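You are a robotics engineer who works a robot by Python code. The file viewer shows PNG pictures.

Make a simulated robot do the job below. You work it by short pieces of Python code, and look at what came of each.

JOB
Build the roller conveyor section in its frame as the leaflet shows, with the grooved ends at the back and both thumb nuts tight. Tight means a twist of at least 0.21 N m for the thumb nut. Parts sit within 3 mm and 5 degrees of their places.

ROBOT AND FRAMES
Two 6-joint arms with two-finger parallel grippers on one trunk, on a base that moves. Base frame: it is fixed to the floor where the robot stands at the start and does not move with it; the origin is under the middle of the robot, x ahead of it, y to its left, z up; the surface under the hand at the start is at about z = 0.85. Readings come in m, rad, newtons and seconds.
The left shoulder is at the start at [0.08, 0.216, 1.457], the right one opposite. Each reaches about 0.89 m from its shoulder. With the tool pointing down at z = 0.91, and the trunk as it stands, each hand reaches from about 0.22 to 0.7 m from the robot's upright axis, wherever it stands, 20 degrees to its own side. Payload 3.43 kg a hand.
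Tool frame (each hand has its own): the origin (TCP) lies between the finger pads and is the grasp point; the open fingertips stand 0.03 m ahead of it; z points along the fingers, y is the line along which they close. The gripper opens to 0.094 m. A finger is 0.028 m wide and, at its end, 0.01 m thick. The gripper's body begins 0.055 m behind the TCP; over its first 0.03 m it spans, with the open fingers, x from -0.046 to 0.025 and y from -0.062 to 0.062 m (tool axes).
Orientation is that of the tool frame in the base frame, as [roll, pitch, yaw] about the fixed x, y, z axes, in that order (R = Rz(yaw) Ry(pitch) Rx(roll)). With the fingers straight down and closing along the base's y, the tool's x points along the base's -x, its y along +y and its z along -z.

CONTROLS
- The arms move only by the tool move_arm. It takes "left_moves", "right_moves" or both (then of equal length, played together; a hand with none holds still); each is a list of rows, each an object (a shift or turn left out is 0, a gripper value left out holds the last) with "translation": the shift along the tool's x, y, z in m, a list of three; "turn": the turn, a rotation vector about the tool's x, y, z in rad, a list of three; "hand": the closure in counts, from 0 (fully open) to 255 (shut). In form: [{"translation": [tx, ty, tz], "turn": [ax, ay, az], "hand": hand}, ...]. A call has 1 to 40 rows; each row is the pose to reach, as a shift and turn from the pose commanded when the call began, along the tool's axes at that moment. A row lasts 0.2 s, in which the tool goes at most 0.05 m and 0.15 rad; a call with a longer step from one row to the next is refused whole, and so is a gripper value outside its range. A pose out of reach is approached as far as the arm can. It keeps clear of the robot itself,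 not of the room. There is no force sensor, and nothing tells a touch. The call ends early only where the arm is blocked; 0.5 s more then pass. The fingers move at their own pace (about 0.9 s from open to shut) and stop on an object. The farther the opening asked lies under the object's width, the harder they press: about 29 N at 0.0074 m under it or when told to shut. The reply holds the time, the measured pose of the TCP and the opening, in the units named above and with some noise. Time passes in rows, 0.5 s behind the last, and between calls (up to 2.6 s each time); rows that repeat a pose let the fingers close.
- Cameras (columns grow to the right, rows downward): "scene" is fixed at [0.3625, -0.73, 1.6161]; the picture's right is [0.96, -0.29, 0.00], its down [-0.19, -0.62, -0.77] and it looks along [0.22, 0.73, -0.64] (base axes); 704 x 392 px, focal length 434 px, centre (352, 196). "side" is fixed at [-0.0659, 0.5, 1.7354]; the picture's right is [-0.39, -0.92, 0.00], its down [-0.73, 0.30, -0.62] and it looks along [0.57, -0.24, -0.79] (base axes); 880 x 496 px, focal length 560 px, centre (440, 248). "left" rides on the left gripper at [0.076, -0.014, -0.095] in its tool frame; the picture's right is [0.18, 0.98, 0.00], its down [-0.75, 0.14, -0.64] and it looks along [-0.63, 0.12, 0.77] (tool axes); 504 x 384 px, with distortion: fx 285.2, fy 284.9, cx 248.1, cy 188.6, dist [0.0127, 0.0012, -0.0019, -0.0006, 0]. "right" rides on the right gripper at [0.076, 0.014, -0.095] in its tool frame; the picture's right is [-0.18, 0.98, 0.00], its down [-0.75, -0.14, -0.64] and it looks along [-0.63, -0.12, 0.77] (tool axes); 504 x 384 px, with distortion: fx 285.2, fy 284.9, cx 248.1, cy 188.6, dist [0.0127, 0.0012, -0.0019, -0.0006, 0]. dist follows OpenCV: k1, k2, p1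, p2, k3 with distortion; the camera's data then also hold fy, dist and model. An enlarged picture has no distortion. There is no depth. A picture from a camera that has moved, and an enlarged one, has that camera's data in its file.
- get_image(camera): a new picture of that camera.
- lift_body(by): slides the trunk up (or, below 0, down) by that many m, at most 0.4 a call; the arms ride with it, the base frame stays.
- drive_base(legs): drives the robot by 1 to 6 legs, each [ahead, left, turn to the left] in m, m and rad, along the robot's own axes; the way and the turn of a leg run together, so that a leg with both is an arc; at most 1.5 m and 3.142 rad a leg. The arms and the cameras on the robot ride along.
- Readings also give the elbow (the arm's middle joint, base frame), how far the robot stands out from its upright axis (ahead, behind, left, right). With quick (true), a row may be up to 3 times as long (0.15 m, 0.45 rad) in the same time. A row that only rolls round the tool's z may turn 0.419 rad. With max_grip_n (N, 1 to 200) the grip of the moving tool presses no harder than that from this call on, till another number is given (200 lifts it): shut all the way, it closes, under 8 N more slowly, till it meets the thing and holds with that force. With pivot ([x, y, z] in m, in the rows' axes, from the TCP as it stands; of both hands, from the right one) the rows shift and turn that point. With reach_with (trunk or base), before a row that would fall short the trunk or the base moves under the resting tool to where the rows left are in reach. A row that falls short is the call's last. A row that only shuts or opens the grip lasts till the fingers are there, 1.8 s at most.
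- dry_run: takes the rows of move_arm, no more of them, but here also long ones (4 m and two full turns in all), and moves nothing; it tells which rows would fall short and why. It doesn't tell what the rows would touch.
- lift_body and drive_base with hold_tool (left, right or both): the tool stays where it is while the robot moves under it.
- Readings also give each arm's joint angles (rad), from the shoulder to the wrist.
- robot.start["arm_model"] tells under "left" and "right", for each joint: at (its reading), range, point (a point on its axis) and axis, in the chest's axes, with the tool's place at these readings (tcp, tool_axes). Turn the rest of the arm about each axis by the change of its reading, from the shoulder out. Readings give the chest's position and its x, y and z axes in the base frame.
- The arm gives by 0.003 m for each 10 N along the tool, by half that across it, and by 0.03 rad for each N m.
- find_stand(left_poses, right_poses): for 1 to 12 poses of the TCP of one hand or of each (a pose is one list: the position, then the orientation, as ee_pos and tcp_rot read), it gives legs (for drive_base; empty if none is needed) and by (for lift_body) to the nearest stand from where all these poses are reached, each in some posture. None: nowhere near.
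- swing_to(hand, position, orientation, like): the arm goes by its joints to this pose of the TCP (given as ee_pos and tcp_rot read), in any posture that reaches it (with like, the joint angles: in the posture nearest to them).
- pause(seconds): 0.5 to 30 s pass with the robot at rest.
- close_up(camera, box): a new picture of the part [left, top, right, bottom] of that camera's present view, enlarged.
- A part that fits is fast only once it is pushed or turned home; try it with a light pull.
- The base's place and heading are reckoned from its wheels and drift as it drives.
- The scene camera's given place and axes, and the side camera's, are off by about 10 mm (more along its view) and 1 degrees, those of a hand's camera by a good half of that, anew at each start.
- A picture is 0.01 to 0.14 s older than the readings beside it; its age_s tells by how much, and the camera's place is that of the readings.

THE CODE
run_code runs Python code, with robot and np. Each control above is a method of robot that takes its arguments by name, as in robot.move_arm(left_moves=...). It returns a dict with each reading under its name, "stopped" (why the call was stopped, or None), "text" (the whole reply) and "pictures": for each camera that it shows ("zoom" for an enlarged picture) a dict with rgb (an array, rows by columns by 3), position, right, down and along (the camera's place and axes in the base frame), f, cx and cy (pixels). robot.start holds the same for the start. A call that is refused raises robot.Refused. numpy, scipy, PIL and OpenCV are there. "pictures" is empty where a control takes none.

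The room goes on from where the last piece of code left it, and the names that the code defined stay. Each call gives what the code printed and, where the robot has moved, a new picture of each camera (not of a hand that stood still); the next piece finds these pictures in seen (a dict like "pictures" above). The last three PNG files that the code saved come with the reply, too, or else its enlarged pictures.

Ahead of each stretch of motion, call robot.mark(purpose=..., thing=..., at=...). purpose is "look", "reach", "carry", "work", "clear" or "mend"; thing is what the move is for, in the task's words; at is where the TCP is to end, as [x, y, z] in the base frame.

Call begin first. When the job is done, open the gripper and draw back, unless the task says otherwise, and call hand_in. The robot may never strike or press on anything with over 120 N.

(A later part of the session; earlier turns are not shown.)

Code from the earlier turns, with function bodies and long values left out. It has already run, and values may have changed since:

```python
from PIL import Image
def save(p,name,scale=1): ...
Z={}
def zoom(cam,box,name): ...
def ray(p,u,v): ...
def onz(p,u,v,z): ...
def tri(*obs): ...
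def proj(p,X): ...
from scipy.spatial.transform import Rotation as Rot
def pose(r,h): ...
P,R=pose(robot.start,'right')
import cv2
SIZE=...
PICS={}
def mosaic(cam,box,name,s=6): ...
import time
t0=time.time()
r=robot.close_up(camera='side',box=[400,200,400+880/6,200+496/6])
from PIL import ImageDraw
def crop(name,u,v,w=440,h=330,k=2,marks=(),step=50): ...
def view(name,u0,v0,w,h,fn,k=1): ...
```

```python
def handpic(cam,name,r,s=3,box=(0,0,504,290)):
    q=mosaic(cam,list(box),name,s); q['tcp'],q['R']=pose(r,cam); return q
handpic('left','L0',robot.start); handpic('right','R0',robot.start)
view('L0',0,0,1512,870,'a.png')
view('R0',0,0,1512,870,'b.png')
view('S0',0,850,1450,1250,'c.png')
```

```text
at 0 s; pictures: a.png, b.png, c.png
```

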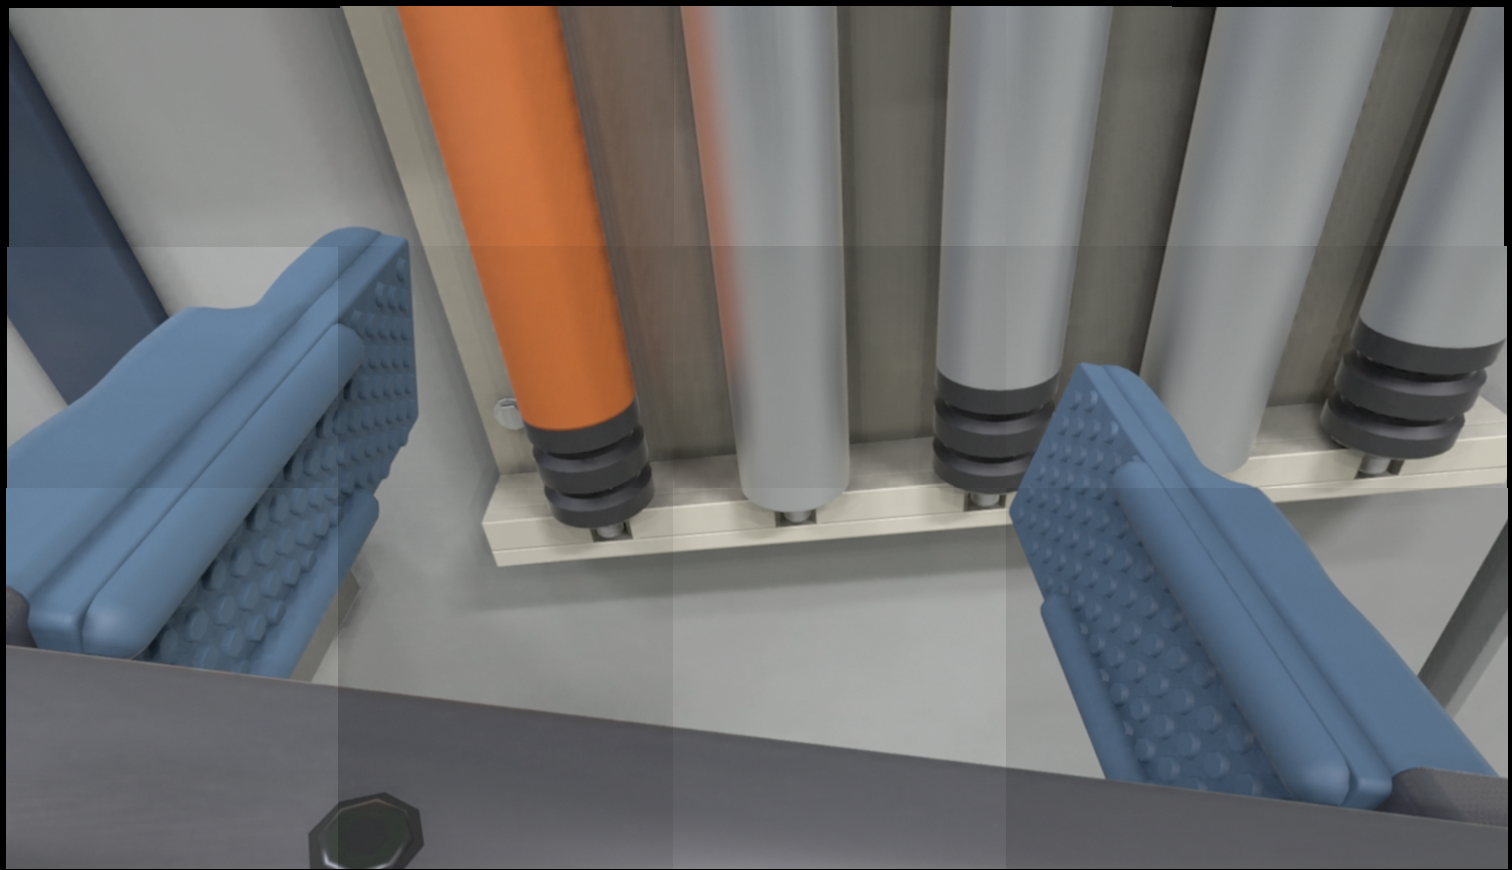

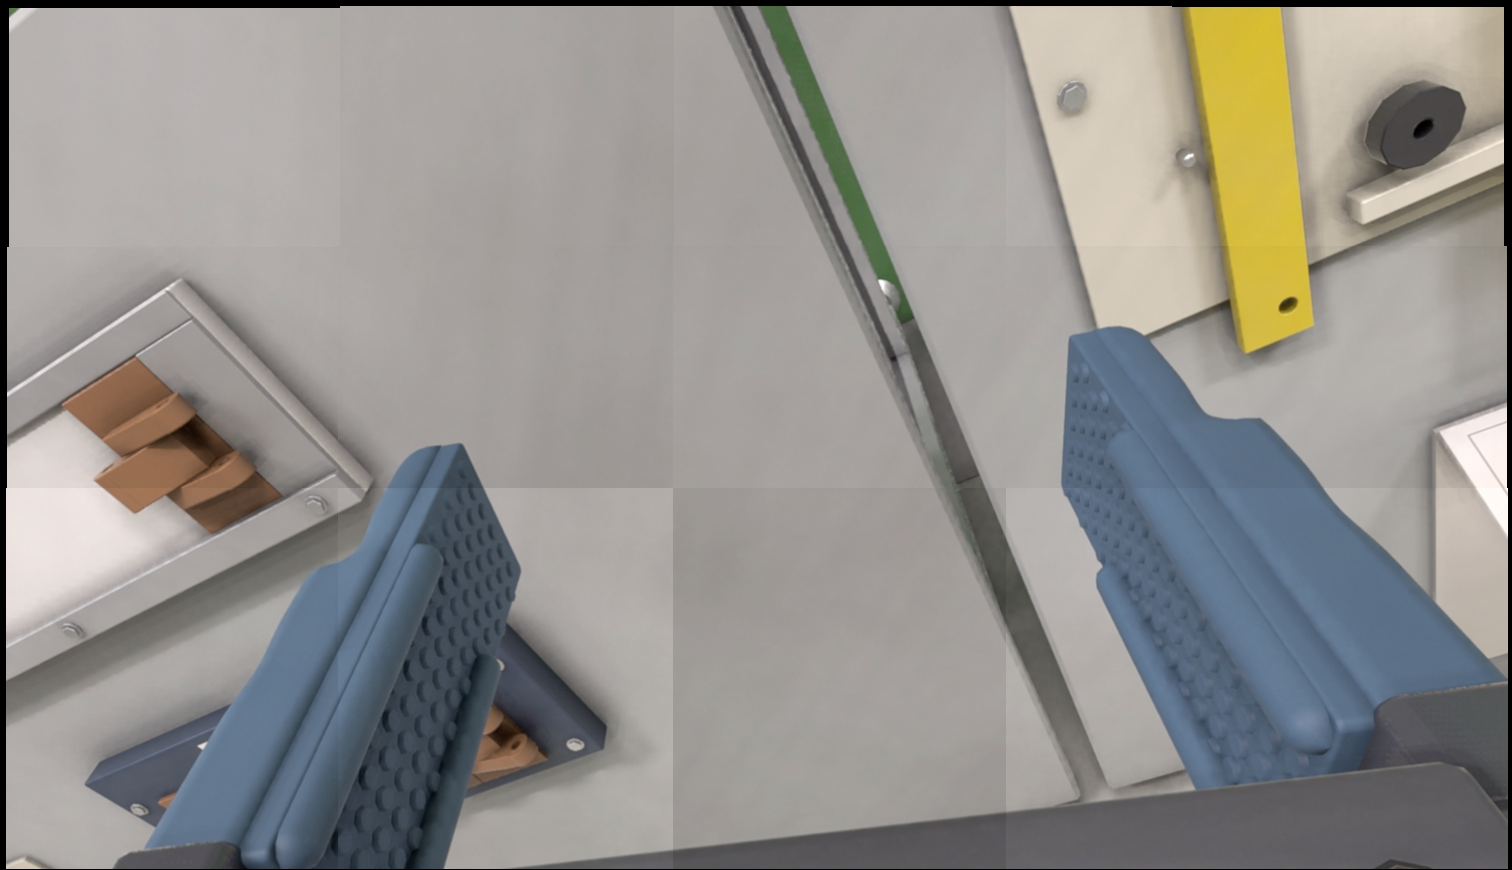

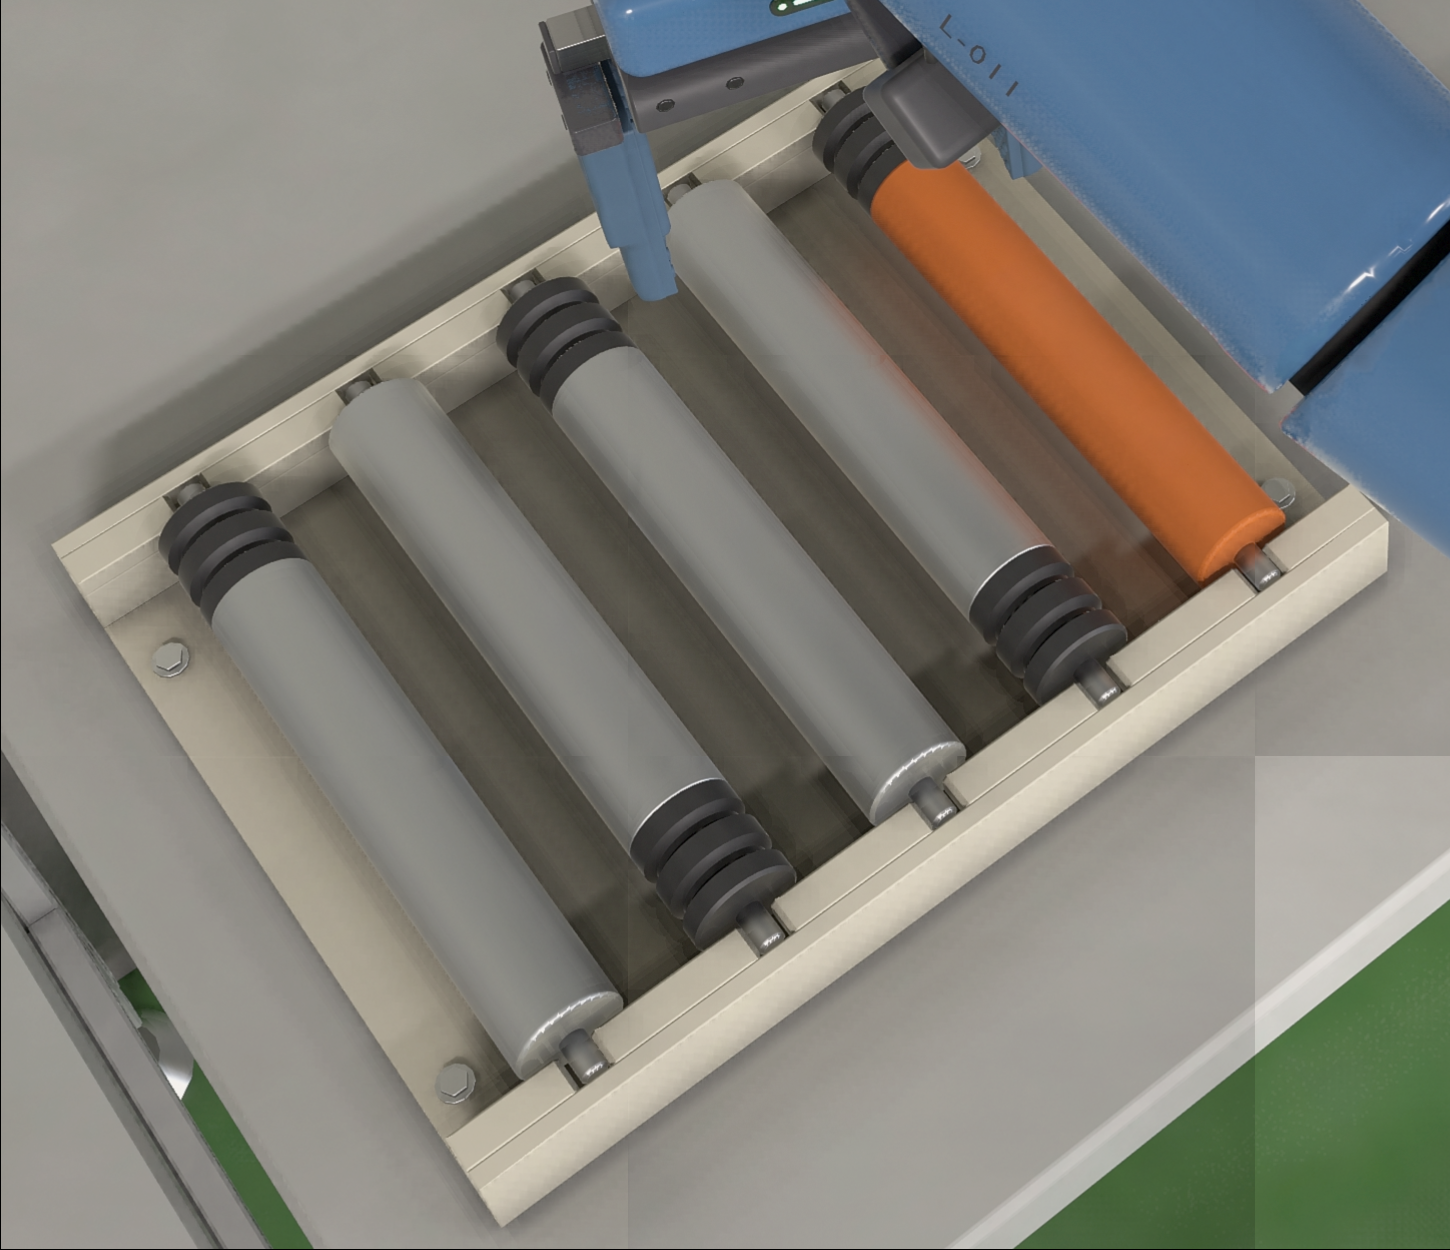

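```python
view('C0',0,0,1250,700,'a.png')
view('C0',1400,1000,760,650,'b.png')
view('C0',500,750,500,400,'c.png',2)
```

```text
at 0 s; pictures: a.png, b.png, c.png
```

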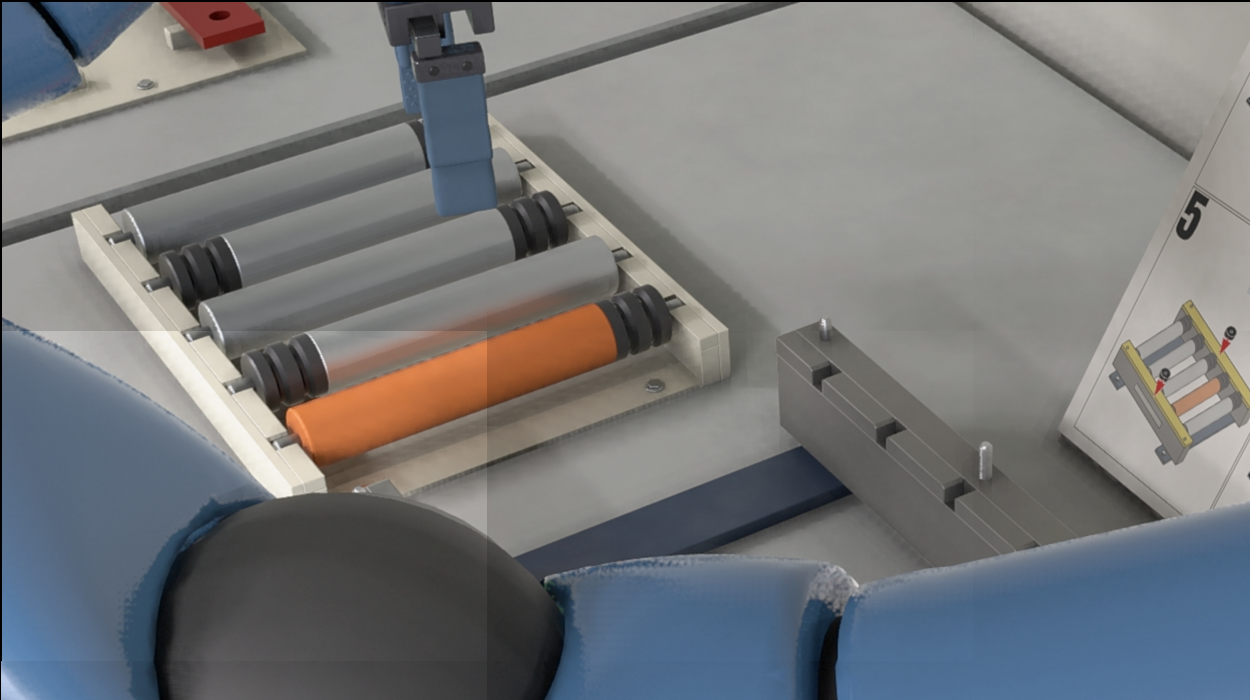

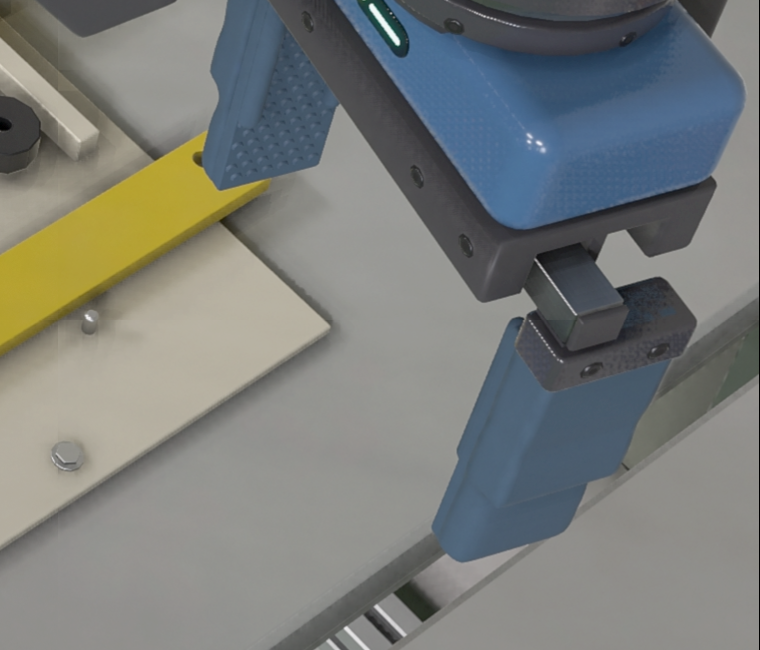

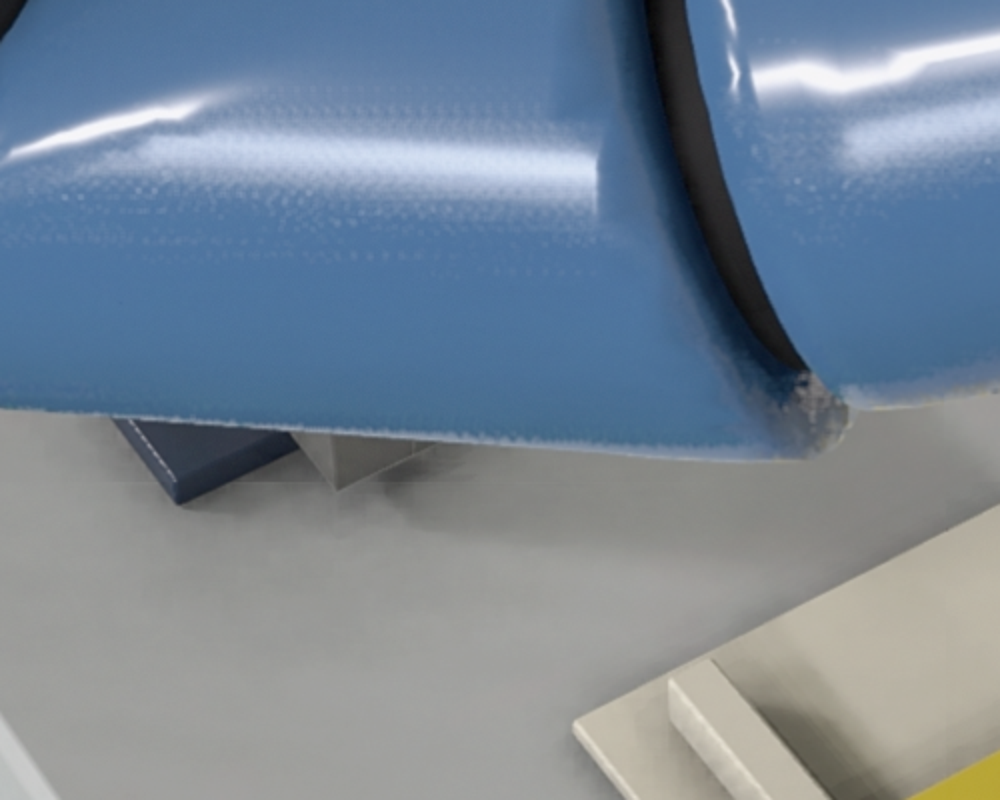

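```python
from scipy.optimize import least_squares
PAR={}
def par(n,v,s=1.0): PAR[n]=[v,v,s]   # value, prior, sigma
for c,sp,sr in (('side',.010,.015),('scene',.010,.015),('left',.005,.009),('right',.005,.009)):
    for i,a in enumerate('xyz'):
        par(c+'_t'+a,0,sp*(2 if a=='z' else 1)); par(c+'_r'+a,0,sr)
for n,v in dict(Tx=.45,Ty=.485,Ta=.287,Tz=.886,THo=.122,THs=.114,THi=.104,TW=.14,Tp=.056,Tm=.006,
  Fx=.59,Fy=.13,Fa=.287,Fz=.91,FHo=.132,FHs=.114,FHi=.104,FW=.145,Fp=.052,Fm=.006,FHp=.122,FWp=.136,Fstud=.022,Fpin=.012,
  Px=.654,Py=-.197,Pa=.287,Pz=.85,PH=.11,PW=.13,B1x=.657,B1y=-.134,B1a=.287,B1z=.87,B2x=.655,B2y=-.256,B2a=.287,B2z=.856,Bo=.01,Bi=.018,BL=.145,Nz=.866,N1x=.72,N1y=-.188,N2x=.59,N2y=-.218).items(): par(n,v)
par('gx',.013,.002);par('gy',.0005,.001);par('gz',.03,.0007)
def loc(q,o,u,v,z):
    c,s=np.cos(q[o+'a']),np.sin(q[o+'a'])
    return np.array([q[o+'x']+c*u-s*v,q[o+'y']+s*u+c*v,z])
def pt(q,n):
    k=n[0]
    if k in 'TF' and len(k)==1:
        t=n[1]
        if t in ('Ho','Hs','Hi'): return loc(q,k,n[2]*q[k+t],n[3]*q[k+'W'],q[k+'z'])
        if t=='slot': return loc(q,k,n[2]*q[k+'Hs'],n[3]*q[k+'p']+n[4]*q[k+'m'],q[k+'z'])
        if t=='sloti': return loc(q,k,n[2]*q[k+'Hi'],n[3]*q[k+'p']+n[4]*q[k+'m'],q[k+'z'])
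        if t=='pin': return loc(q,k,n[2]*q['FHp'],n[3]*q['FWp'],q['Fz']+n[4]*(q['Fpin'] if n[3] else q['Fstud']))
    if k=='P': return loc(q,'P',n[1]*q['PH'],n[2]*q['PW'],q['Pz'])
    if k in('B1','B2'):
        if n[1]=='h': return loc(q,k,n[2]*q['FWp'],0,q[k+'z'])
        return loc(q,k,n[2]*q['BL'],q['Bo'] if n[3]>0 else -q['Bi'],q[k+'z'])
    if k in('N1','N2'): return np.array([q[k+'x'],q[k+'y'],q['Nz']])
    if k=='X': return np.array([q[n[1]+a] for a in 'xyz'])
    if k=='G':  # pad tip corner: hand pose key, sx, sy
        P,R,g=POSES[n[1]]; return P+R@np.array([n[2]*q['gx'],n[3]*(g/2+q['gy']),q['gz']])
POSES={'l0':(*pose(robot.start,'left'),.094),'r0':(*pose(robot.start,'right'),.094)}
def free(n,X):
    for a,x in zip('xyz',X): par(n+a,x)
def cal(name,q=None):
    q=q or Q; p=PICS[name] if isinstance(name,str) else name; c=p['cam']
    A=np.array([p['right'],p['down'],p['along']]).T
    pos=p['position']+A@[q[c+'_t'+a] for a in 'xyz']
    A=A@Rot.from_rotvec([q[c+'_r'+a] for a in 'xyz']).as_matrix()
    nm=p.get('name')
    if nm and nm+'_ex' in q:
        D=Rot.from_rotvec([q[nm+'_er'+a] for a in 'xyz']).as_matrix()
        pos=p['tcp']+D@(pos-p['tcp'])+[q[nm+'_e'+a] for a in 'xyz'];A=D@A
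    o=dict(p);o.update(position=pos,right=A[:,0],down=A[:,1],along=A[:,2]);return o
OBS={}
def ob(pic,off,items,s=1.5,k=1):
    for n,(u,v) in items.items(): OBS[(pic,n)]=(off[0]+u/k,off[1]+v/k,s)
EXTRA=[]
def solve(show=3.0):
    global Q,COV,NAMES
    NAMES=names=list(PAR);x0=np.array([PAR[n][0] for n in names]);pr=np.array([PAR[n][1] for n in names]);sg=np.array([PAR[n][2] for n in names])
    pics={p for p,_ in OBS}
    def f(x):
        q=dict(zip(names,x));C={p:cal(p,q) for p in pics}
        res=[(proj(C[p],pt(q,n))-o[:2])/o[2] for (p,n),o in OBS.items()]
        return np.concatenate(res+[(x-pr)/sg]+[np.atleast_1d(e(q)) for e in EXTRA])
    s=least_squares(f,x0,x_scale=0.01,loss='soft_l1',f_scale=2)
    for n,v in zip(names,s.x): PAR[n][0]=v
    Q=dict(zip(names,s.x));COV=np.linalg.inv(s.jac.T@s.jac)
    r=f(s.x)
    for i,(key,o) in enumerate(OBS.items()):
        e=r[2*i:2*i+2]*o[2]
        if np.abs(e).max()>show: print('  res',key,e.round(1))
    print('rms',np.sqrt(np.mean(r[:2*len(OBS)]**2)))
def rep(pref=None):
    sd=np.sqrt(np.diag(COV))
    print('; '.join('%s %.4f(%.1f)'%(n,Q[n],s*1000) for n,s in zip(NAMES,sd) if (pref is None or n.startswith(pref))))
free('bolt1',[.619,-.082,.852]);free('bolt2',[.688,-.31,.852]);free('pg1',[.7175,-.2674,.858]);free('pg2',[.639,-.29,.858]);free('tb',[.57,.39,.852])
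ob('S0',(1100,200),{('F','Ho',1,-1):(591,79),('F','Hi',1,-1):(643,121),('F','Hs',1,-1):(623,104),('F','Hi',-1,-1):(1078,453),('F','Hs',-1,-1):(1100,470),('F','Ho',-1,-1):(1141,502),
 ('F','pin',1,0,0):(288,281),('F','pin',-1,0,0):(799,722),('F','pin',1,-1,0):(578,108),('F','pin',-1,-1,0):(1094,508),('F','pin',1,0,1):(289,243),('F','pin',-1,0,1):(804,686),('F','pin',1,-1,1):(579,86),('F','pin',-1,-1,1):(1098,486),
 ('F','slot',1,-2,1):(537,159),('F','slot',1,-2,-1):(559,145),('F','slot',1,-1,1):(418,231),('F','slot',1,-1,-1):(441,217),('F','slot',1,0,1):(295,303),('F','slot',1,0,-1):(319,289),('F','slot',1,1,1):(165,381),('F','slot',1,1,-1):(190,366)})
ob('S0',(1800,0),{('P',1,1):(69,353),('P',-1,1):(520,693),('P',1,-1):(519,74),('B1','h',1):(121,169),('B1','h',0):(384,356),('B1','h',-1):(676,564),('B2','h',1):(386,118),('B2','h',0):(655,297),
 ('B1','c',1,1):(78,160),('B1','c',1,-1):(128,130),('B1','c',-1,1):(693,599),('B1','c',-1,-1):(743,565),('B2','c',1,1):(343,110),('B2','c',1,-1):(391,81),('N1',):(418,222),('N2',):(675,415),('X','bolt1'):(307,495),('X','bolt2'):(717,220),('X','pg1'):(587,190),('X','pg2'):(752,299)})
ob('C0',(700,800),{('P',-1,1):(86,312),('P',-1,-1):(526,859),('P',1,-1):(1030,524),('B1','h',0):(488,247),('B1','h',-1):(181,412),('B2','h',0):(612,536),('B2','h',-1):(283,736),('B1','c',-1,1):(132,412),('B1','c',-1,-1):(175,471),('B2','c',-1,1):(229,741),('B2','c',-1,-1):(279,808),('N1',):(702,323),('N2',):(398,474),('X','bolt1'):(345,202),('X','bolt2'):(767,653),('X','pg1'):(791,513),('X','pg2'):(608,627)})
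ob('R0',(0,0),{('B2','h',1):(1288,304),('B2','c',1,1):(1313,326),('B2','c',1,-1):(1247,353),('N1',):(1423,127),('X','bolt2'):(1073,97),('X','pg1'):(1189,159),('G','r0',1,-1):(461,444),('G','r0',-1,-1):(520,572),('G','r0',1,1):(1070,337),('G','r0',-1,1):(1062,484)})
ob('C0',(1400,1000),{('G','r0',1,1):(220,190),('G','r0',-1,1):(319,165),('G','r0',1,-1):(432,527)},2)
ob('L0',(0,0),{('G','l0',1,-1):(408,239),('G','l0',-1,-1):(418,414),('G','l0',1,1):(1083,363),('G','l0',-1,1):(1010,511),('T','Ho',1,-1):(497,566),('T','Hs',1,-1):(492,551),('T','Hi',1,-1):(484,520),
 ('T','slot',1,-2,-1):(593,543),('T','slot',1,-2,1):(633,539),('T','slot',1,-1,-1):(776,527),('T','slot',1,-1,1):(817,524),('T','slot',1,0,-1):(964,511),('T','slot',1,2,-1):(1355,478)})
ob('S0',(0,850),{('T','Ho',1,1):(52,546),('T','Hs',1,1):(61,560),('T','Hi',1,1):(77,584),('T','Hi',-1,1):(447,1140),('T','Hs',-1,1):(468,1171),('T','Ho',-1,1):(481,1190),('T','Ho',-1,-1):(1388,523),('T','Hs',-1,-1):(1372,508),
 ('T','slot',1,2,1):(163,496),('T','slot',1,2,-1):(200,474),('T','slot',1,1,1):(335,391),('T','slot',1,1,-1):(370,369),('T','slot',1,0,1):(499,289),('T','slot',1,0,-1):(533,269),('T','slot',1,-1,-1):(692,172),('T','slot',1,-2,1):(810,99),('T','slot',1,-2,-1):(840,80),('G','l0',1,1):(678,292)})
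ob('C0',(0,0),{('T','Ho',-1,1):(72,213),('T','Hi',-1,1):(101,204),('T','Ho',1,-1):(728,329),('T','Hi',1,-1):(701,338),('T','Hs',1,-1):(718,332),('F','Hi',1,1):(777,338),('F','pin',1,1,0):(825,337),('F','pin',1,1,1):(825,319),('F','pin',1,0,0):(985,476),('F','pin',1,0,1):(986,443),
 ('F','slot',1,2,1):(826,361),('F','slot',1,2,-1):(839,372),('F','slot',1,1,1):(891,417),('F','slot',1,1,-1):(906,429),('F','slot',1,0,1):(960,476),('F','slot',1,0,-1):(976,489)},2)
solve();rep()
```

```text
res ('L0', ('T', 'Hi', 1, -1)) [-1.6  3.1]
rms 0.4733436668690847
side_tx 0.0076(2.3); side_rx 0.0047(1.5); side_ty 0.0031(1.6); side_ry 0.0064(2.2); side_tz -0.0001(2.6); side_rz 0.0010(1.3); scene_tx 0.0022(1.9); scene_rx -0.0122(2.2); scene_ty 0.0045(2.3); scene_ry -0.0159(1.7); scene_tz 0.0081(2.7); scene_rz 0.0084(2.3); left_tx -0.0021(0.6); left_rx 0.0042(3.6); left_ty 0.0057(0.7); left_ry 0.0084(3.8); left_tz 0.0177(1.0); left_rz -0.0016(1.7); right_tx -0.0048(0.5); right_rx 0.0068(3.1); right_ty -0.0045(0.6); right_ry 0.0027(3.0); right_tz 0.0062(1.2); right_rz 0.0095(2.1); Tx 0.4346(0.8); Ty 0.4707(0.5); Ta 0.2908(1.4); Tz 0.8782(1.2); THo 0.1189(0.4); THs 0.1128(0.3); THi 0.1024(0.4); TW 0.1496(0.4); Tp 0.0560(0.2); Tm 0.0060(0.1); Fx 0.5465(0.8); Fy 0.1290(0.6); Fa 0.2904(1.8); Fz 0.9095(1.2); FHo 0.1295(0.5); FHs 0.1119(0.3); FHi 0.1023(0.4); FW 0.1490(0.4); Fp 0.0559(0.2); Fm 0.0054(0.2); FHp 0.1214(0.3); FWp 0.1349(0.3); Fstud 0.0180(0.5); Fpin 0.0107(0.5); Px 0.6368(0.9); Py -0.2084(0.8); Pa 0.2912(2.1); Pz 0.8527(1.3); PH 0.1095(0.4); PW 0.1293(0.4); B1x 0.6406(0.9); B1y -0.1467(0.7); B1a 0.2888(2.8); B1z 0.8727(1.3); B2x 0.6382(0.9); B2y -0.2683(0.8); B2a 0.2932(2.9); B2z 0.8607(1.3); Bo 0.0087(0.3); Bi 0.0190(0.3); BL 0.1496(0.3); Nz 0.8702(1.3); N1x 0.7014(0.8); N1y -0.2004(0.9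); N2x 0.5752(1.0); N2y -0.2301(0.8); gx 0.0135(0.1); gy 0.0007(0.3); gz 0.0299(0.7); bolt1x 0.6033(0.9); bolt1y -0.0954(0.8); bolt1z 0.8555(1.3); bolt2x 0.6706(0.9); bolt2y -0.3210(0.9); bolt2z 0.8549(1.5); pg1x 0.6993(0.9); pg1y -0.2783(0.9); pg1z 0.8616(1.5); pg2x 0.6227(1.0); pg2y -0.3008(0.9); pg2z 0.8615(1.4); tbx 0.5700(1000.0); tby 0.3900(1000.0); tbz 0.8520(1000.0)
at 0 s; pictures: none, as the robot has not moved
```

```python
def montage(ims,fn,cols=2):
    w=max(i.width for i in ims);h=max(i.height for i in ims);rows=(len(ims)+cols-1)//cols
    o=Image.new('RGB',(w*cols,h*rows))
    for i,m in enumerate(ims): o.paste(m,((i%cols)*w,(i//cols)*h))
    o.save(fn)
def at(name,X,w=160,h=120,k=4,marks=(),step=20):
    c=cal(name);u,v=proj(c,X);return crop(name,u,v,w,h,k,[proj(c,m) for m in marks],step)
T=lambda u,v,z:loc(Q,'T',u,v,z); F=lambda u,v,z:loc(Q,'F',u,v,z)
montage([at('S0',T(-.108,-.112,.874)),at('S0',T(.108,0.112,.874)),at('C0',T(-.108,-.112,.874),120,90,5.33),at('C0',T(.108,-.112,.874),120,90,5.33)],'a.png')
montage([at('S0',F(.108,0,.906)),at('S0',F(-.108,0,.906)),at('C0',F(.108,.056,.906),120,90,5.33),at('L0',T(.108,-.056,.874))],'b.png')
# roller silhouettes -> axis and radius
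def sil(name,p1,p2):
    c=cal(name);o,d1=ray(c,*p1);_,d2=ray(c,*p2);n=np.cross(d1,d2);return o,n/np.linalg.norm(n)
S=[('L0',(403,15),(522,420),-2),('L0',(556,15),(634,400),-2),('L0',(951,15),(937,365),0),('L0',(1109,15),(1060,370),0),('S0',(215,850+622),(515,850+1072),2),('S0',(310,850+566),(620,850+995),2),('S0',(873,850+214),(1200,850+579),-2),('C0',(290,407),(598,304),-2),('C0',(326,464),(616,359),-2)]
def f(x):
    return [abs(n@(T(0,k*.056+x[2],x[0])-o))-x[1] for (nm,a,b,k) in S for o,n in [sil(nm,a,b)]]
s=least_squares(f,[.874,.016,0]);print(s.x,s.fun)
```

```text
[ 0.876   0.0152 -0.0009] [-0.0002  0.0001 -0.0001  0.0009 -0.0003  0.0002 -0.0004 -0.0004  0.0001]
at 0 s; pictures: a.png, b.png
```

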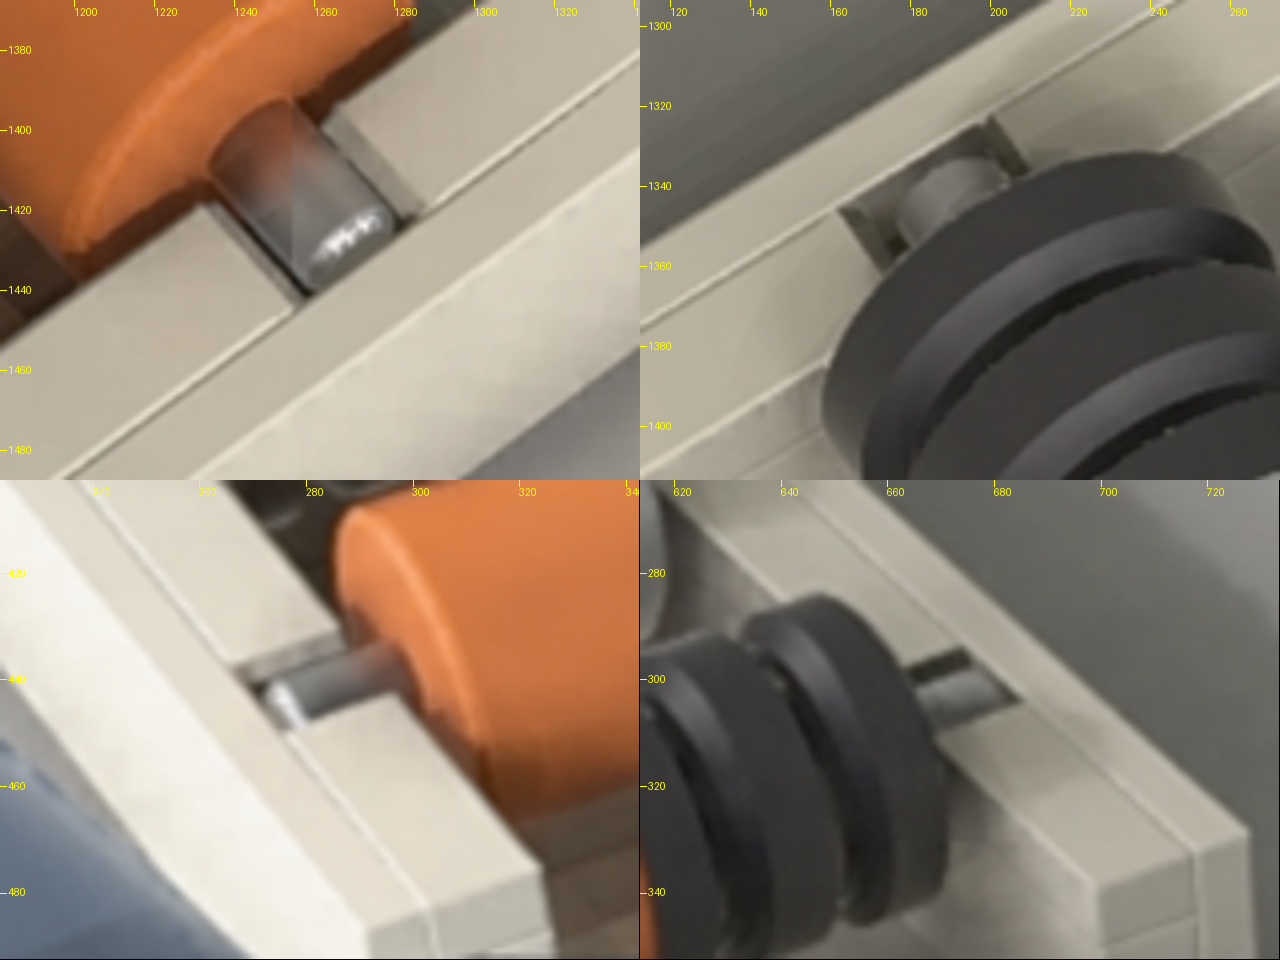

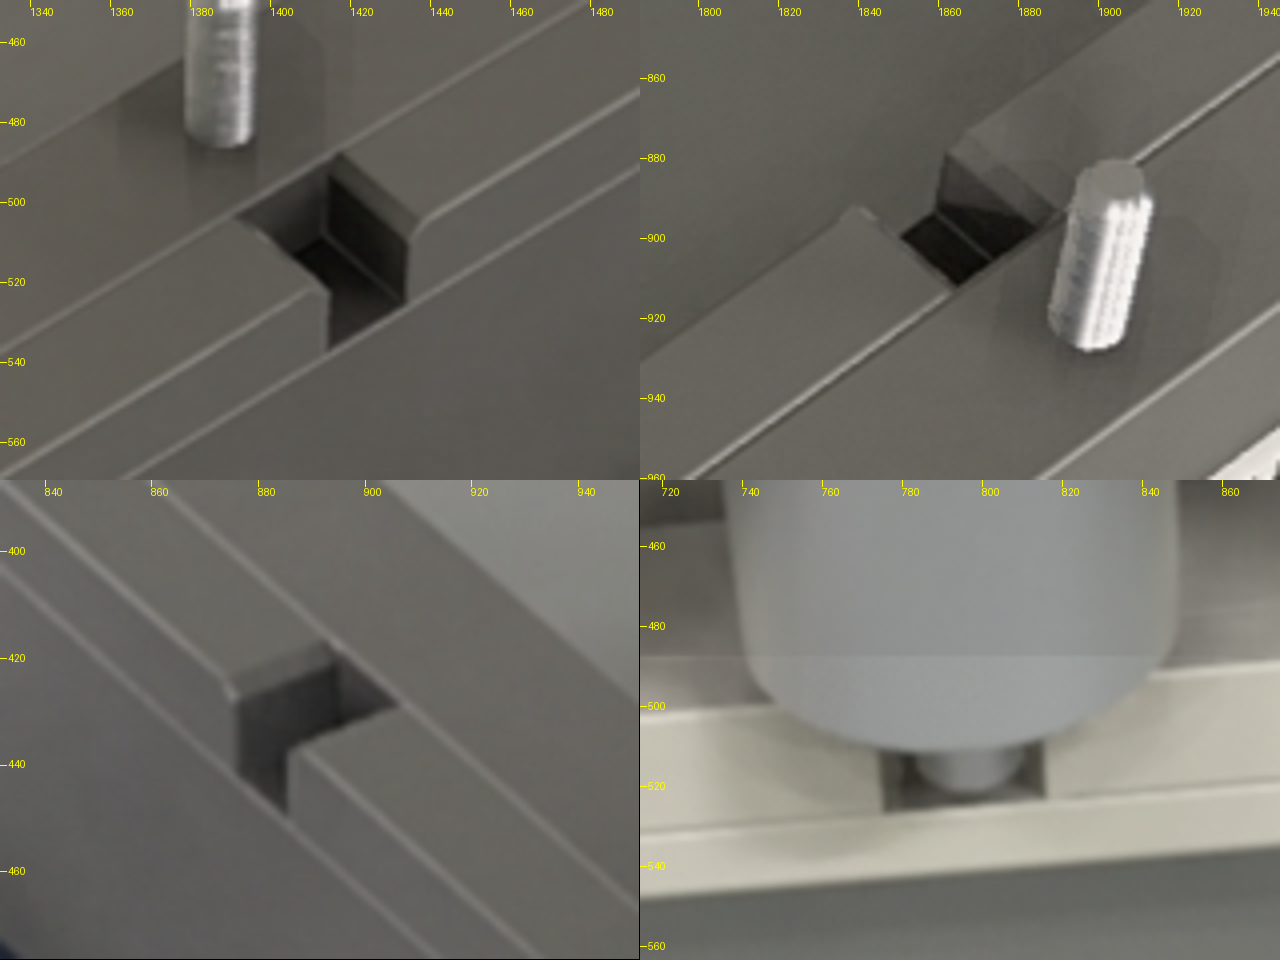

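```python
def overlay(name,X,curves,w=160,h=120,k=4):
    c=cal(name);u,v=proj(c,X);im=crop(name,u,v,w,h,k,(),20);d=ImageDraw.Draw(im)
    u0=int(round(u-w/2));v0=int(round(v-h/2))
    for cv in curves:
        for P_ in cv:
            a,b=proj(c,P_);x,y=(a-u0+.5)*k,(b-v0+.5)*k;d.ellipse([x-1,y-1,x+1,y+1],fill=(0,255,0))
    return im
def circ(fr,u,v,z,r,n=40): return [fr(u,v+r*np.cos(t),z+r*np.sin(t)) for t in np.linspace(0,2*np.pi,n,endpoint=False)]
ims=[]
for kk in (-2,-1,0,1,2):
    for sg in (-1,1):
        cv=[circ(T,sg*.099,kk*.056,.876,.015),circ(T,sg*.111,kk*.056,.876,.004,16)]
        ims.append(overlay('S0',T(sg*.104,kk*.056,.876),cv,130,110,3))
montage(ims,'a.png',4)
ims=[]
for kk in (-2,-1,0,1,2):
    for sg in (-1,1):
        cv=[circ(T,sg*.099,kk*.056,.876,.015),circ(T,sg*.111,kk*.056,.876,.004,16)]
        ims.append(overlay('C0',T(sg*.104,kk*.056,.876),cv,80,80,5))
montage(ims,'b.png',4)
```

```text
at 0 s; pictures: a.png, b.png
```

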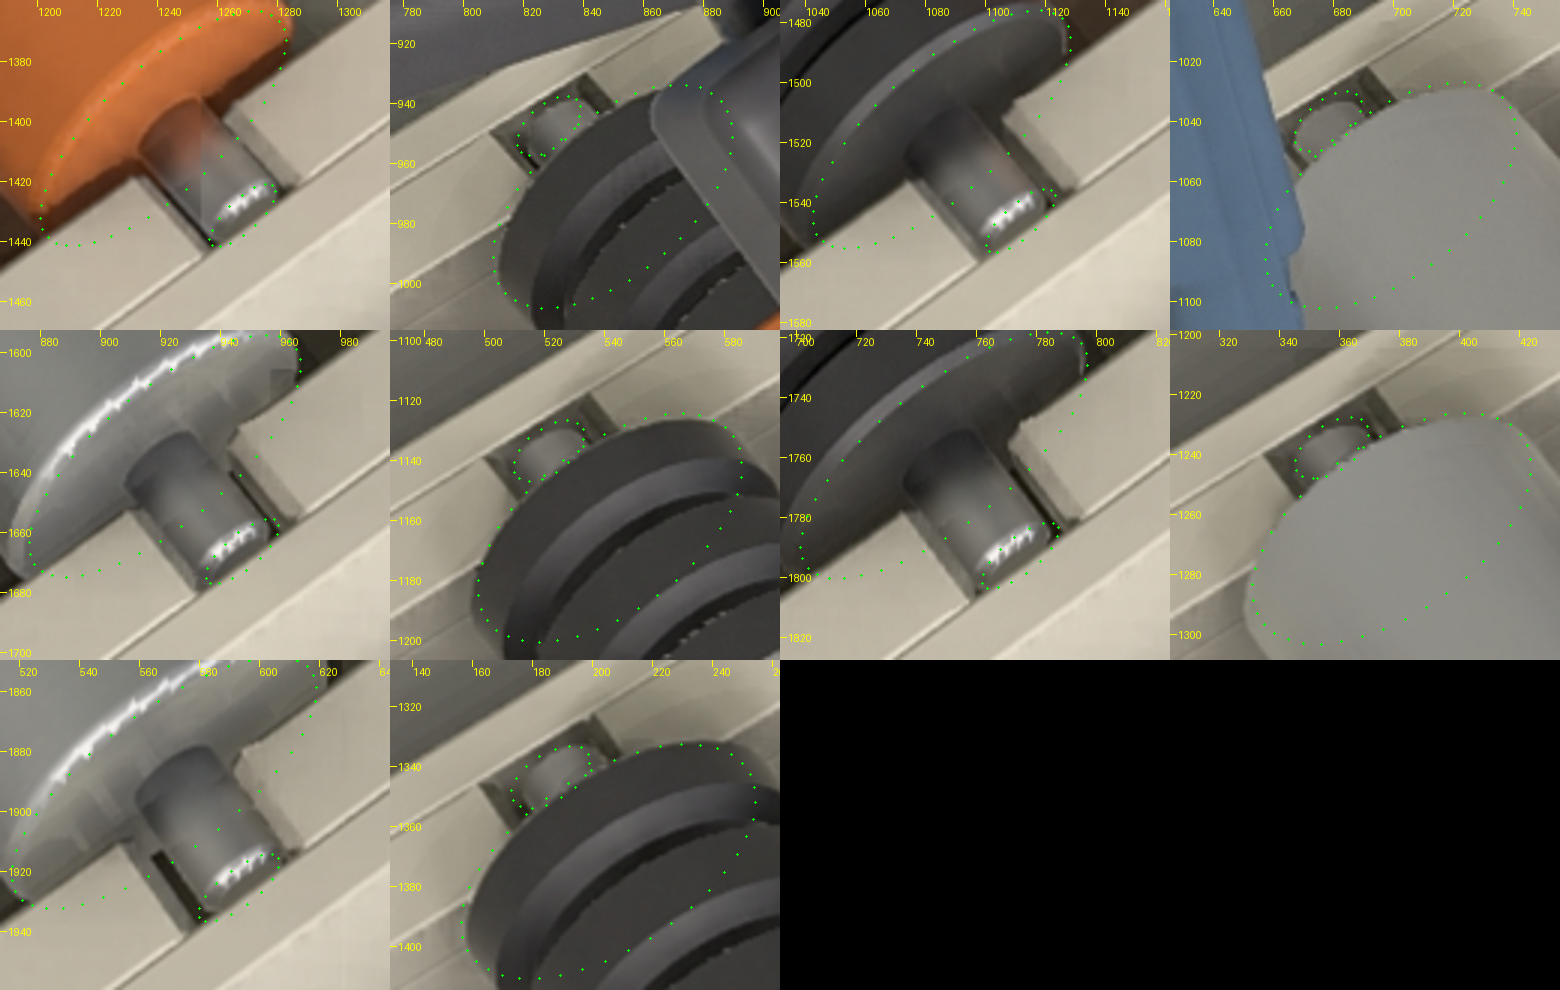

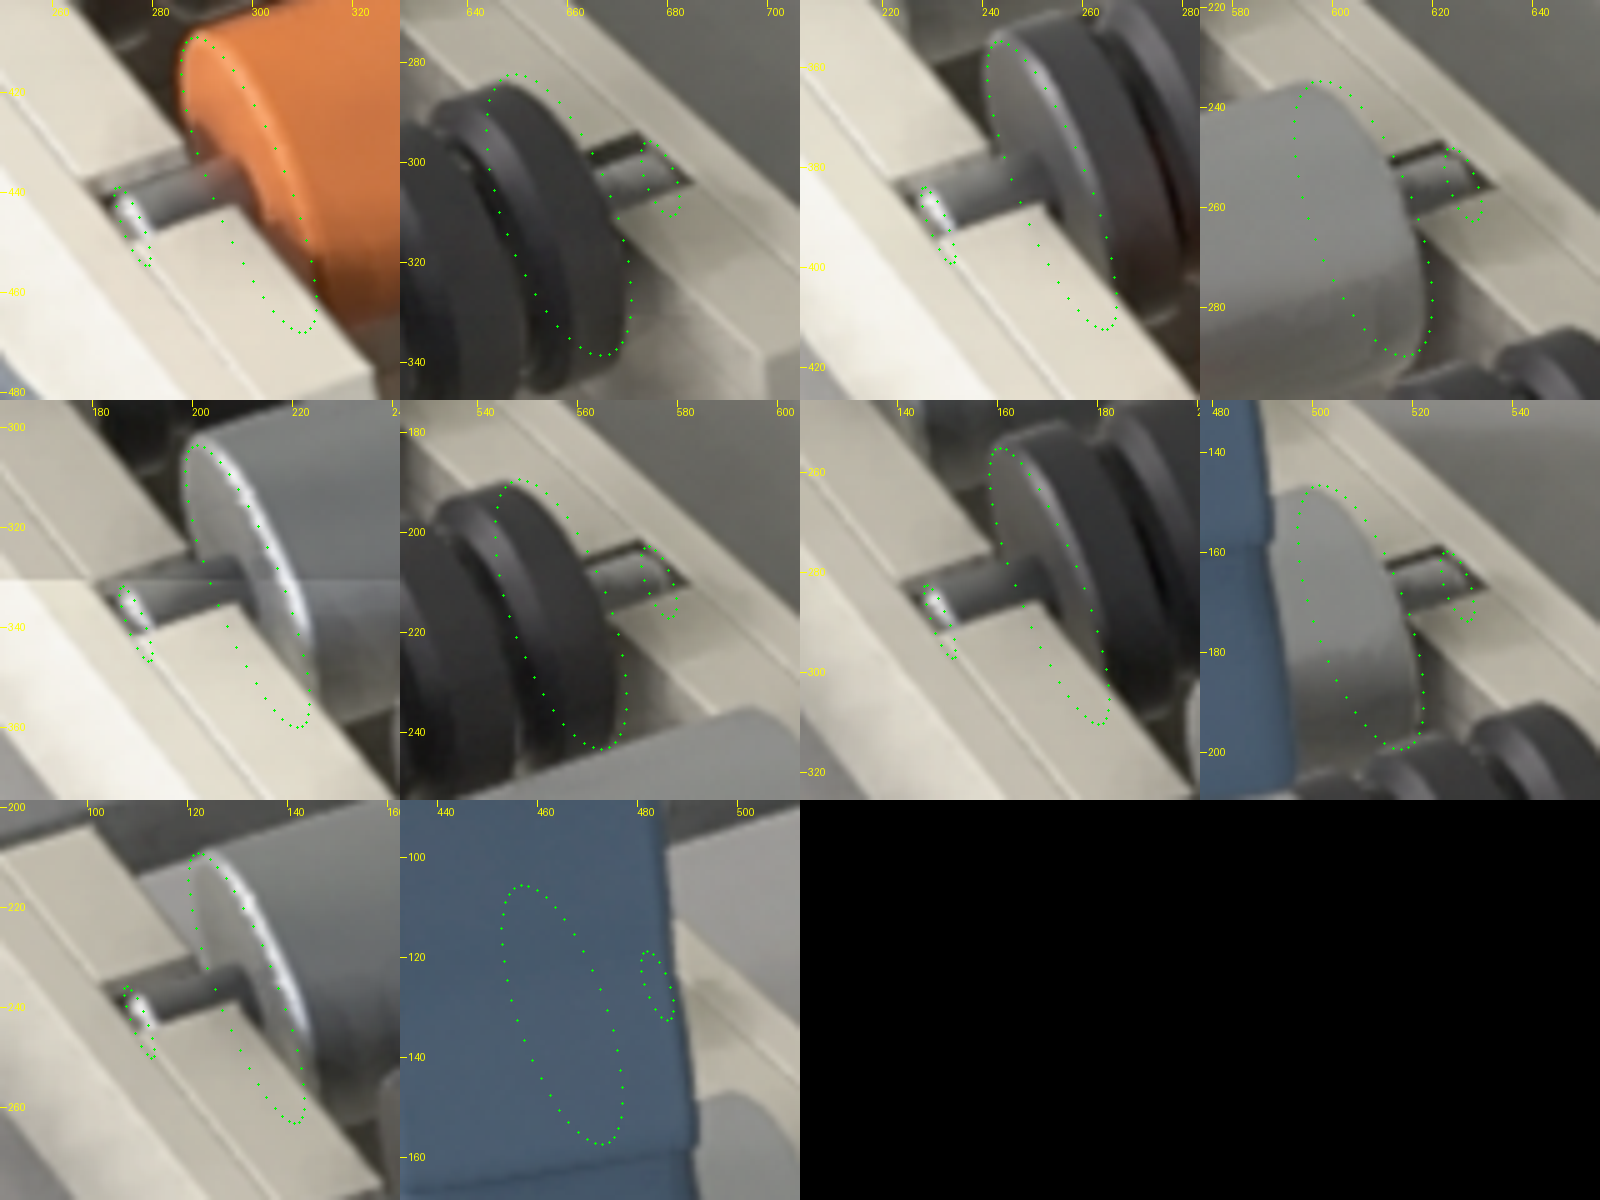

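```python
RD=np.diag([-1.,1,-1])
def Ry_(yaw,tilt=None):
    R=Rot.from_euler('z',yaw).as_matrix()@RD
    return R if tilt is None else Rot.from_rotvec(tilt).as_matrix()@R
def cnt(g): return int(round(np.clip(255*(1-g/.094),0,255)))
CMD={'left':dict(P=np.array([.4698,.416,.9993]),yaw=0.,g=.094),'right':dict(P=np.array([.657,-.44,1.1197]),yaw=0.,g=.094)}
LOG=[]
def plan(h,wps,win=.4,st=None):
    """wps: dicts P,yaw,g,v (m/s),w (rad/s),t (least time). Returns samples each 0.2 s."""
    c=st or CMD[h];S=[np.r_[c['P'],c['yaw'],c['g']]];Tt=[0.]
    for w in wps:
        s=np.r_[w.get('P',S[-1][:3]),w.get('yaw',S[-1][3]),w.get('g',S[-1][4])]
        dt=max(np.linalg.norm(s[:3]-S[-1][:3])/w.get('v',.22),abs(s[3]-S[-1][3])/w.get('w',.72),w.get('t',.01))
        S.append(s);Tt.append(Tt[-1]+dt)
    S=np.array(S);Tt=np.array(Tt);n=int(np.ceil((Tt[-1]+win)/.2-1e-6))
    Tt=Tt*(n*.2-win)/Tt[-1]
    out=[]
    for i in range(1,n+1):
        ts=np.linspace(i*.2-win,i*.2,21)
        out.append([np.interp(ts,Tt,S[:,j]).mean() for j in range(5)])
    return np.array(out)
def rows(h,smp):
    c=CMD[h];R0=Ry_(c['yaw'])
    return [dict(translation=[float(x) for x in R0.T@(s[:3]-c['P'])],turn=[0.,0.,float(-(s[3]-c['yaw']))],hand=cnt(s[4])) for s in smp]
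def report(r,h):
    P,R=pose(r,h);c=CMD[h];e=Rot.from_matrix(R@Ry_(c['yaw']).T).as_rotvec()
    print(h,'t=%.1f'%r['time_s'],'P',P,'err mm',((P-c['P'])*1000).round(1),'rot mrad',(e*1000).round(1),'gap',r[h+'_finger_gap'],'j',r[h+'_joint angles'],'stopped',r['stopped'])
def run(sm,**kw):
    global last
    n=max(len(s) for s in sm.values())
    sm={h:np.vstack([s]+[s[-1:]]*(n-len(s))) for h,s in sm.items()}
    r=robot.move_arm(**{h+'_moves':rows(h,s) for h,s in sm.items()},**kw);last=r
    for h,s in sm.items():
        CMD[h]=dict(P=s[-1,:3].copy(),yaw=float(s[-1,3]),g=float(s[-1,4]));report(r,h)
        LOG.append((h,dict(CMD[h]),{k:v for k,v in r.items() if k!='pictures'}))
    if r['stopped']: raise RuntimeError(r['text'])
    return r
def go(h,wps,win=.4,**kw): return run({h:plan(h,wps,win)},**kw)
def grip(h,g,**kw):
    c=CMD[h];return run({h:np.array([np.r_[c['P'],c['yaw'],g]])},**kw)
def dry(h,wps):
    s=np.array([np.r_[w['P'],w['yaw'],.05] for w in wps]);return robot.dry_run(**{h+'_moves':rows(h,s)})['text']
A=0.2905
print(dry('left',[dict(P=T(0,-.112,.894),yaw=A),dict(P=F(0,-.056,1.0),yaw=A),dict(P=F(0,-.112,.92),yaw=A),dict(P=T(0,.112,.894),yaw=A)]))
for sg in (1,-1):
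  print(sg,dry('left',[dict(P=F(0,0,1.0),yaw=A),dict(P=T(0,-.2,1.0),yaw=A+sg*1.57),dict(P=T(0,-.056,.97),yaw=A+sg*np.pi),dict(P=T(0,-.056,.894),yaw=A+sg*np.pi),dict(P=T(0,.056,.894),yaw=A+sg*np.pi)]))
for h in ('left','right'):
    p=robot.start['pictures'][h];P,R=pose(robot.start,h);print(R.T@(p['position']-P),robot.start[h+'_tcp_rot'])
```

```text
every row is in reach
1 every row is in reach
-1 left hand would fall short: row 3, 4, 5 (row 3: joint 6 at its end (1 is at the shoulder); short by 0.027 m and 0.279 rad; another posture of the arm reaches the last pose; with reach_with the robot looks for a place from which the rows are in reach)
[ 0.0758 -0.0129 -0.0947] [3.141, 0.0, -3.141]
[ 0.0756  0.0148 -0.0966] [3.141, 0.0, 3.141]
at 0 s; pictures: scene, side
```

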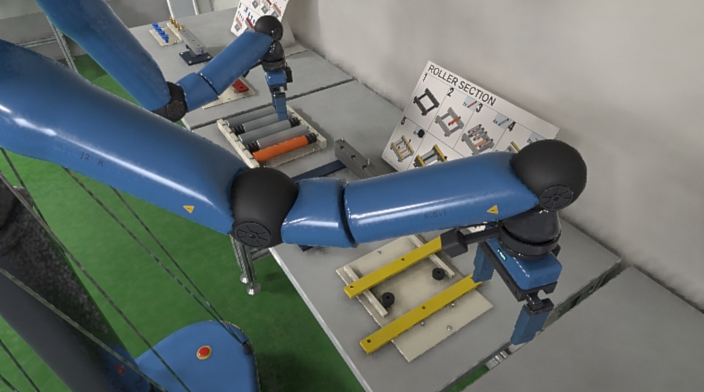

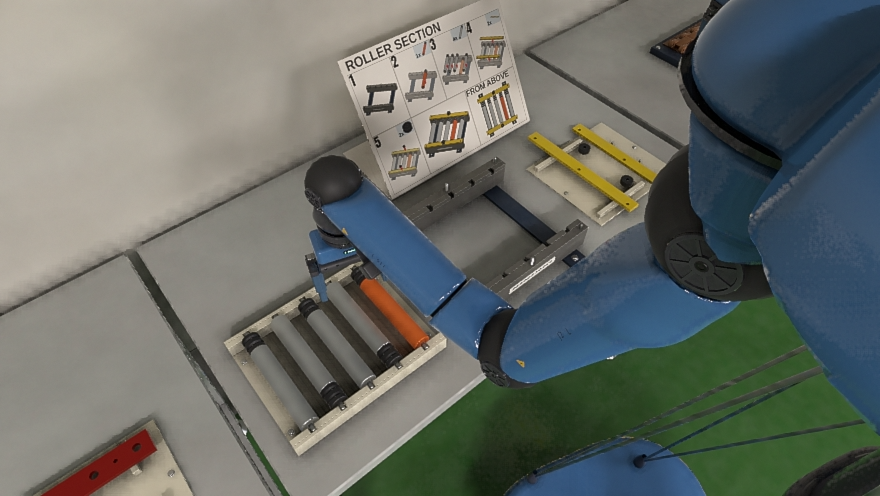

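```python
robot.mark(purpose='reach',thing='orange roller',at=[float(x) for x in T(0,-.112,.894)])
r=go('left',[dict(P=T(0,-.112,.95),yaw=A,g=.046,t=.6),dict(P=T(0,-.112,.932),v=.1)])
print(r['text'])
AM=robot.start['arm_model']
def fk(r,h):
    m=AM[h];j=np.array(r[h+'_joint angles'])-m['at'];P=np.array(m['tcp']);R=np.array(m['tool_axes']).T
    for i in range(6,-1,-1):
        ax=np.array(m['axis'][i])
        if np.linalg.norm(ax)<.5: continue
        D=Rot.from_rotvec(ax/np.linalg.norm(ax)*j[i]).as_matrix();o=np.array(m['point'][i]);P=o+D@(P-o);R=D@R
    return P,R
print(fk(r,'left')[0],fk(r,'right')[0])
MOUNT={'left':np.array([.076,-.014,-.095]),'right':np.array([.076,.014,-.095])}
p=r['pictures']['left'];print(p['position']-pose(r,'left')[1]@MOUNT['left'])
```

```text
left t=1.6 P [0.465  0.3634 0.9309] err mm [-1.7 -0.1 -1.1] rot mrad [2.5 0.7 1.1] gap 0.0457 j [0.367, 0.162, 0.0, 1.621, -0.002, -1.784, -0.075] stopped None
time_s: 1.6
left_ee_pos: [0.465, 0.3634, 0.9309]
left_tcp_rot: [3.139, 0.0, -2.85]
left_finger_gap: 0.0457
left_joint angles: [0.367, 0.162, 0.0, 1.621, -0.002, -1.784, -0.075]
left_elbow: [0.1669, 0.2514, 1.1054]
right_ee_pos: [0.6569, -0.4398, 1.1196]
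right_tcp_rot: [3.141, 0.0, 3.141]
right_finger_gap: 0.0939
right_joint angles: [0.37, 0.899, 0.0, 0.995, 0.0, -1.894, -0.37]
right_elbow: [0.3674, -0.3255, 1.259]
left joints allow a turn about the tool's z of: [2.793, -2.967]
trunk travel left (down, up): [-0.788, 0.052]
robot x, y, heading: [-0.002, 0.001, 0.001]
stands out: [0.707, 0.332, 0.417, 0.502]
chest position: [0.0023, -0.0001, 1.4561]
chest axes: [[1.0, 0.0, -0.0004], [0.0, 1.0, -0.0001], [0.0004, 0.0001, 1.0]]
[ 0.4651  0.3643 -0.5257] [ 0.6573 -0.4397 -0.3354]
Traceback (most recent call last):
  File "code16", line 14, in <module>
    p=r['pictures']['left'];print(p['position']-pose(r,'left')[1]@MOUNT['left'])
      ~~~~~~~~~~~~~^^^^^^^^
KeyError: 'left'
at 2 s; pictures: scene, left, side
```

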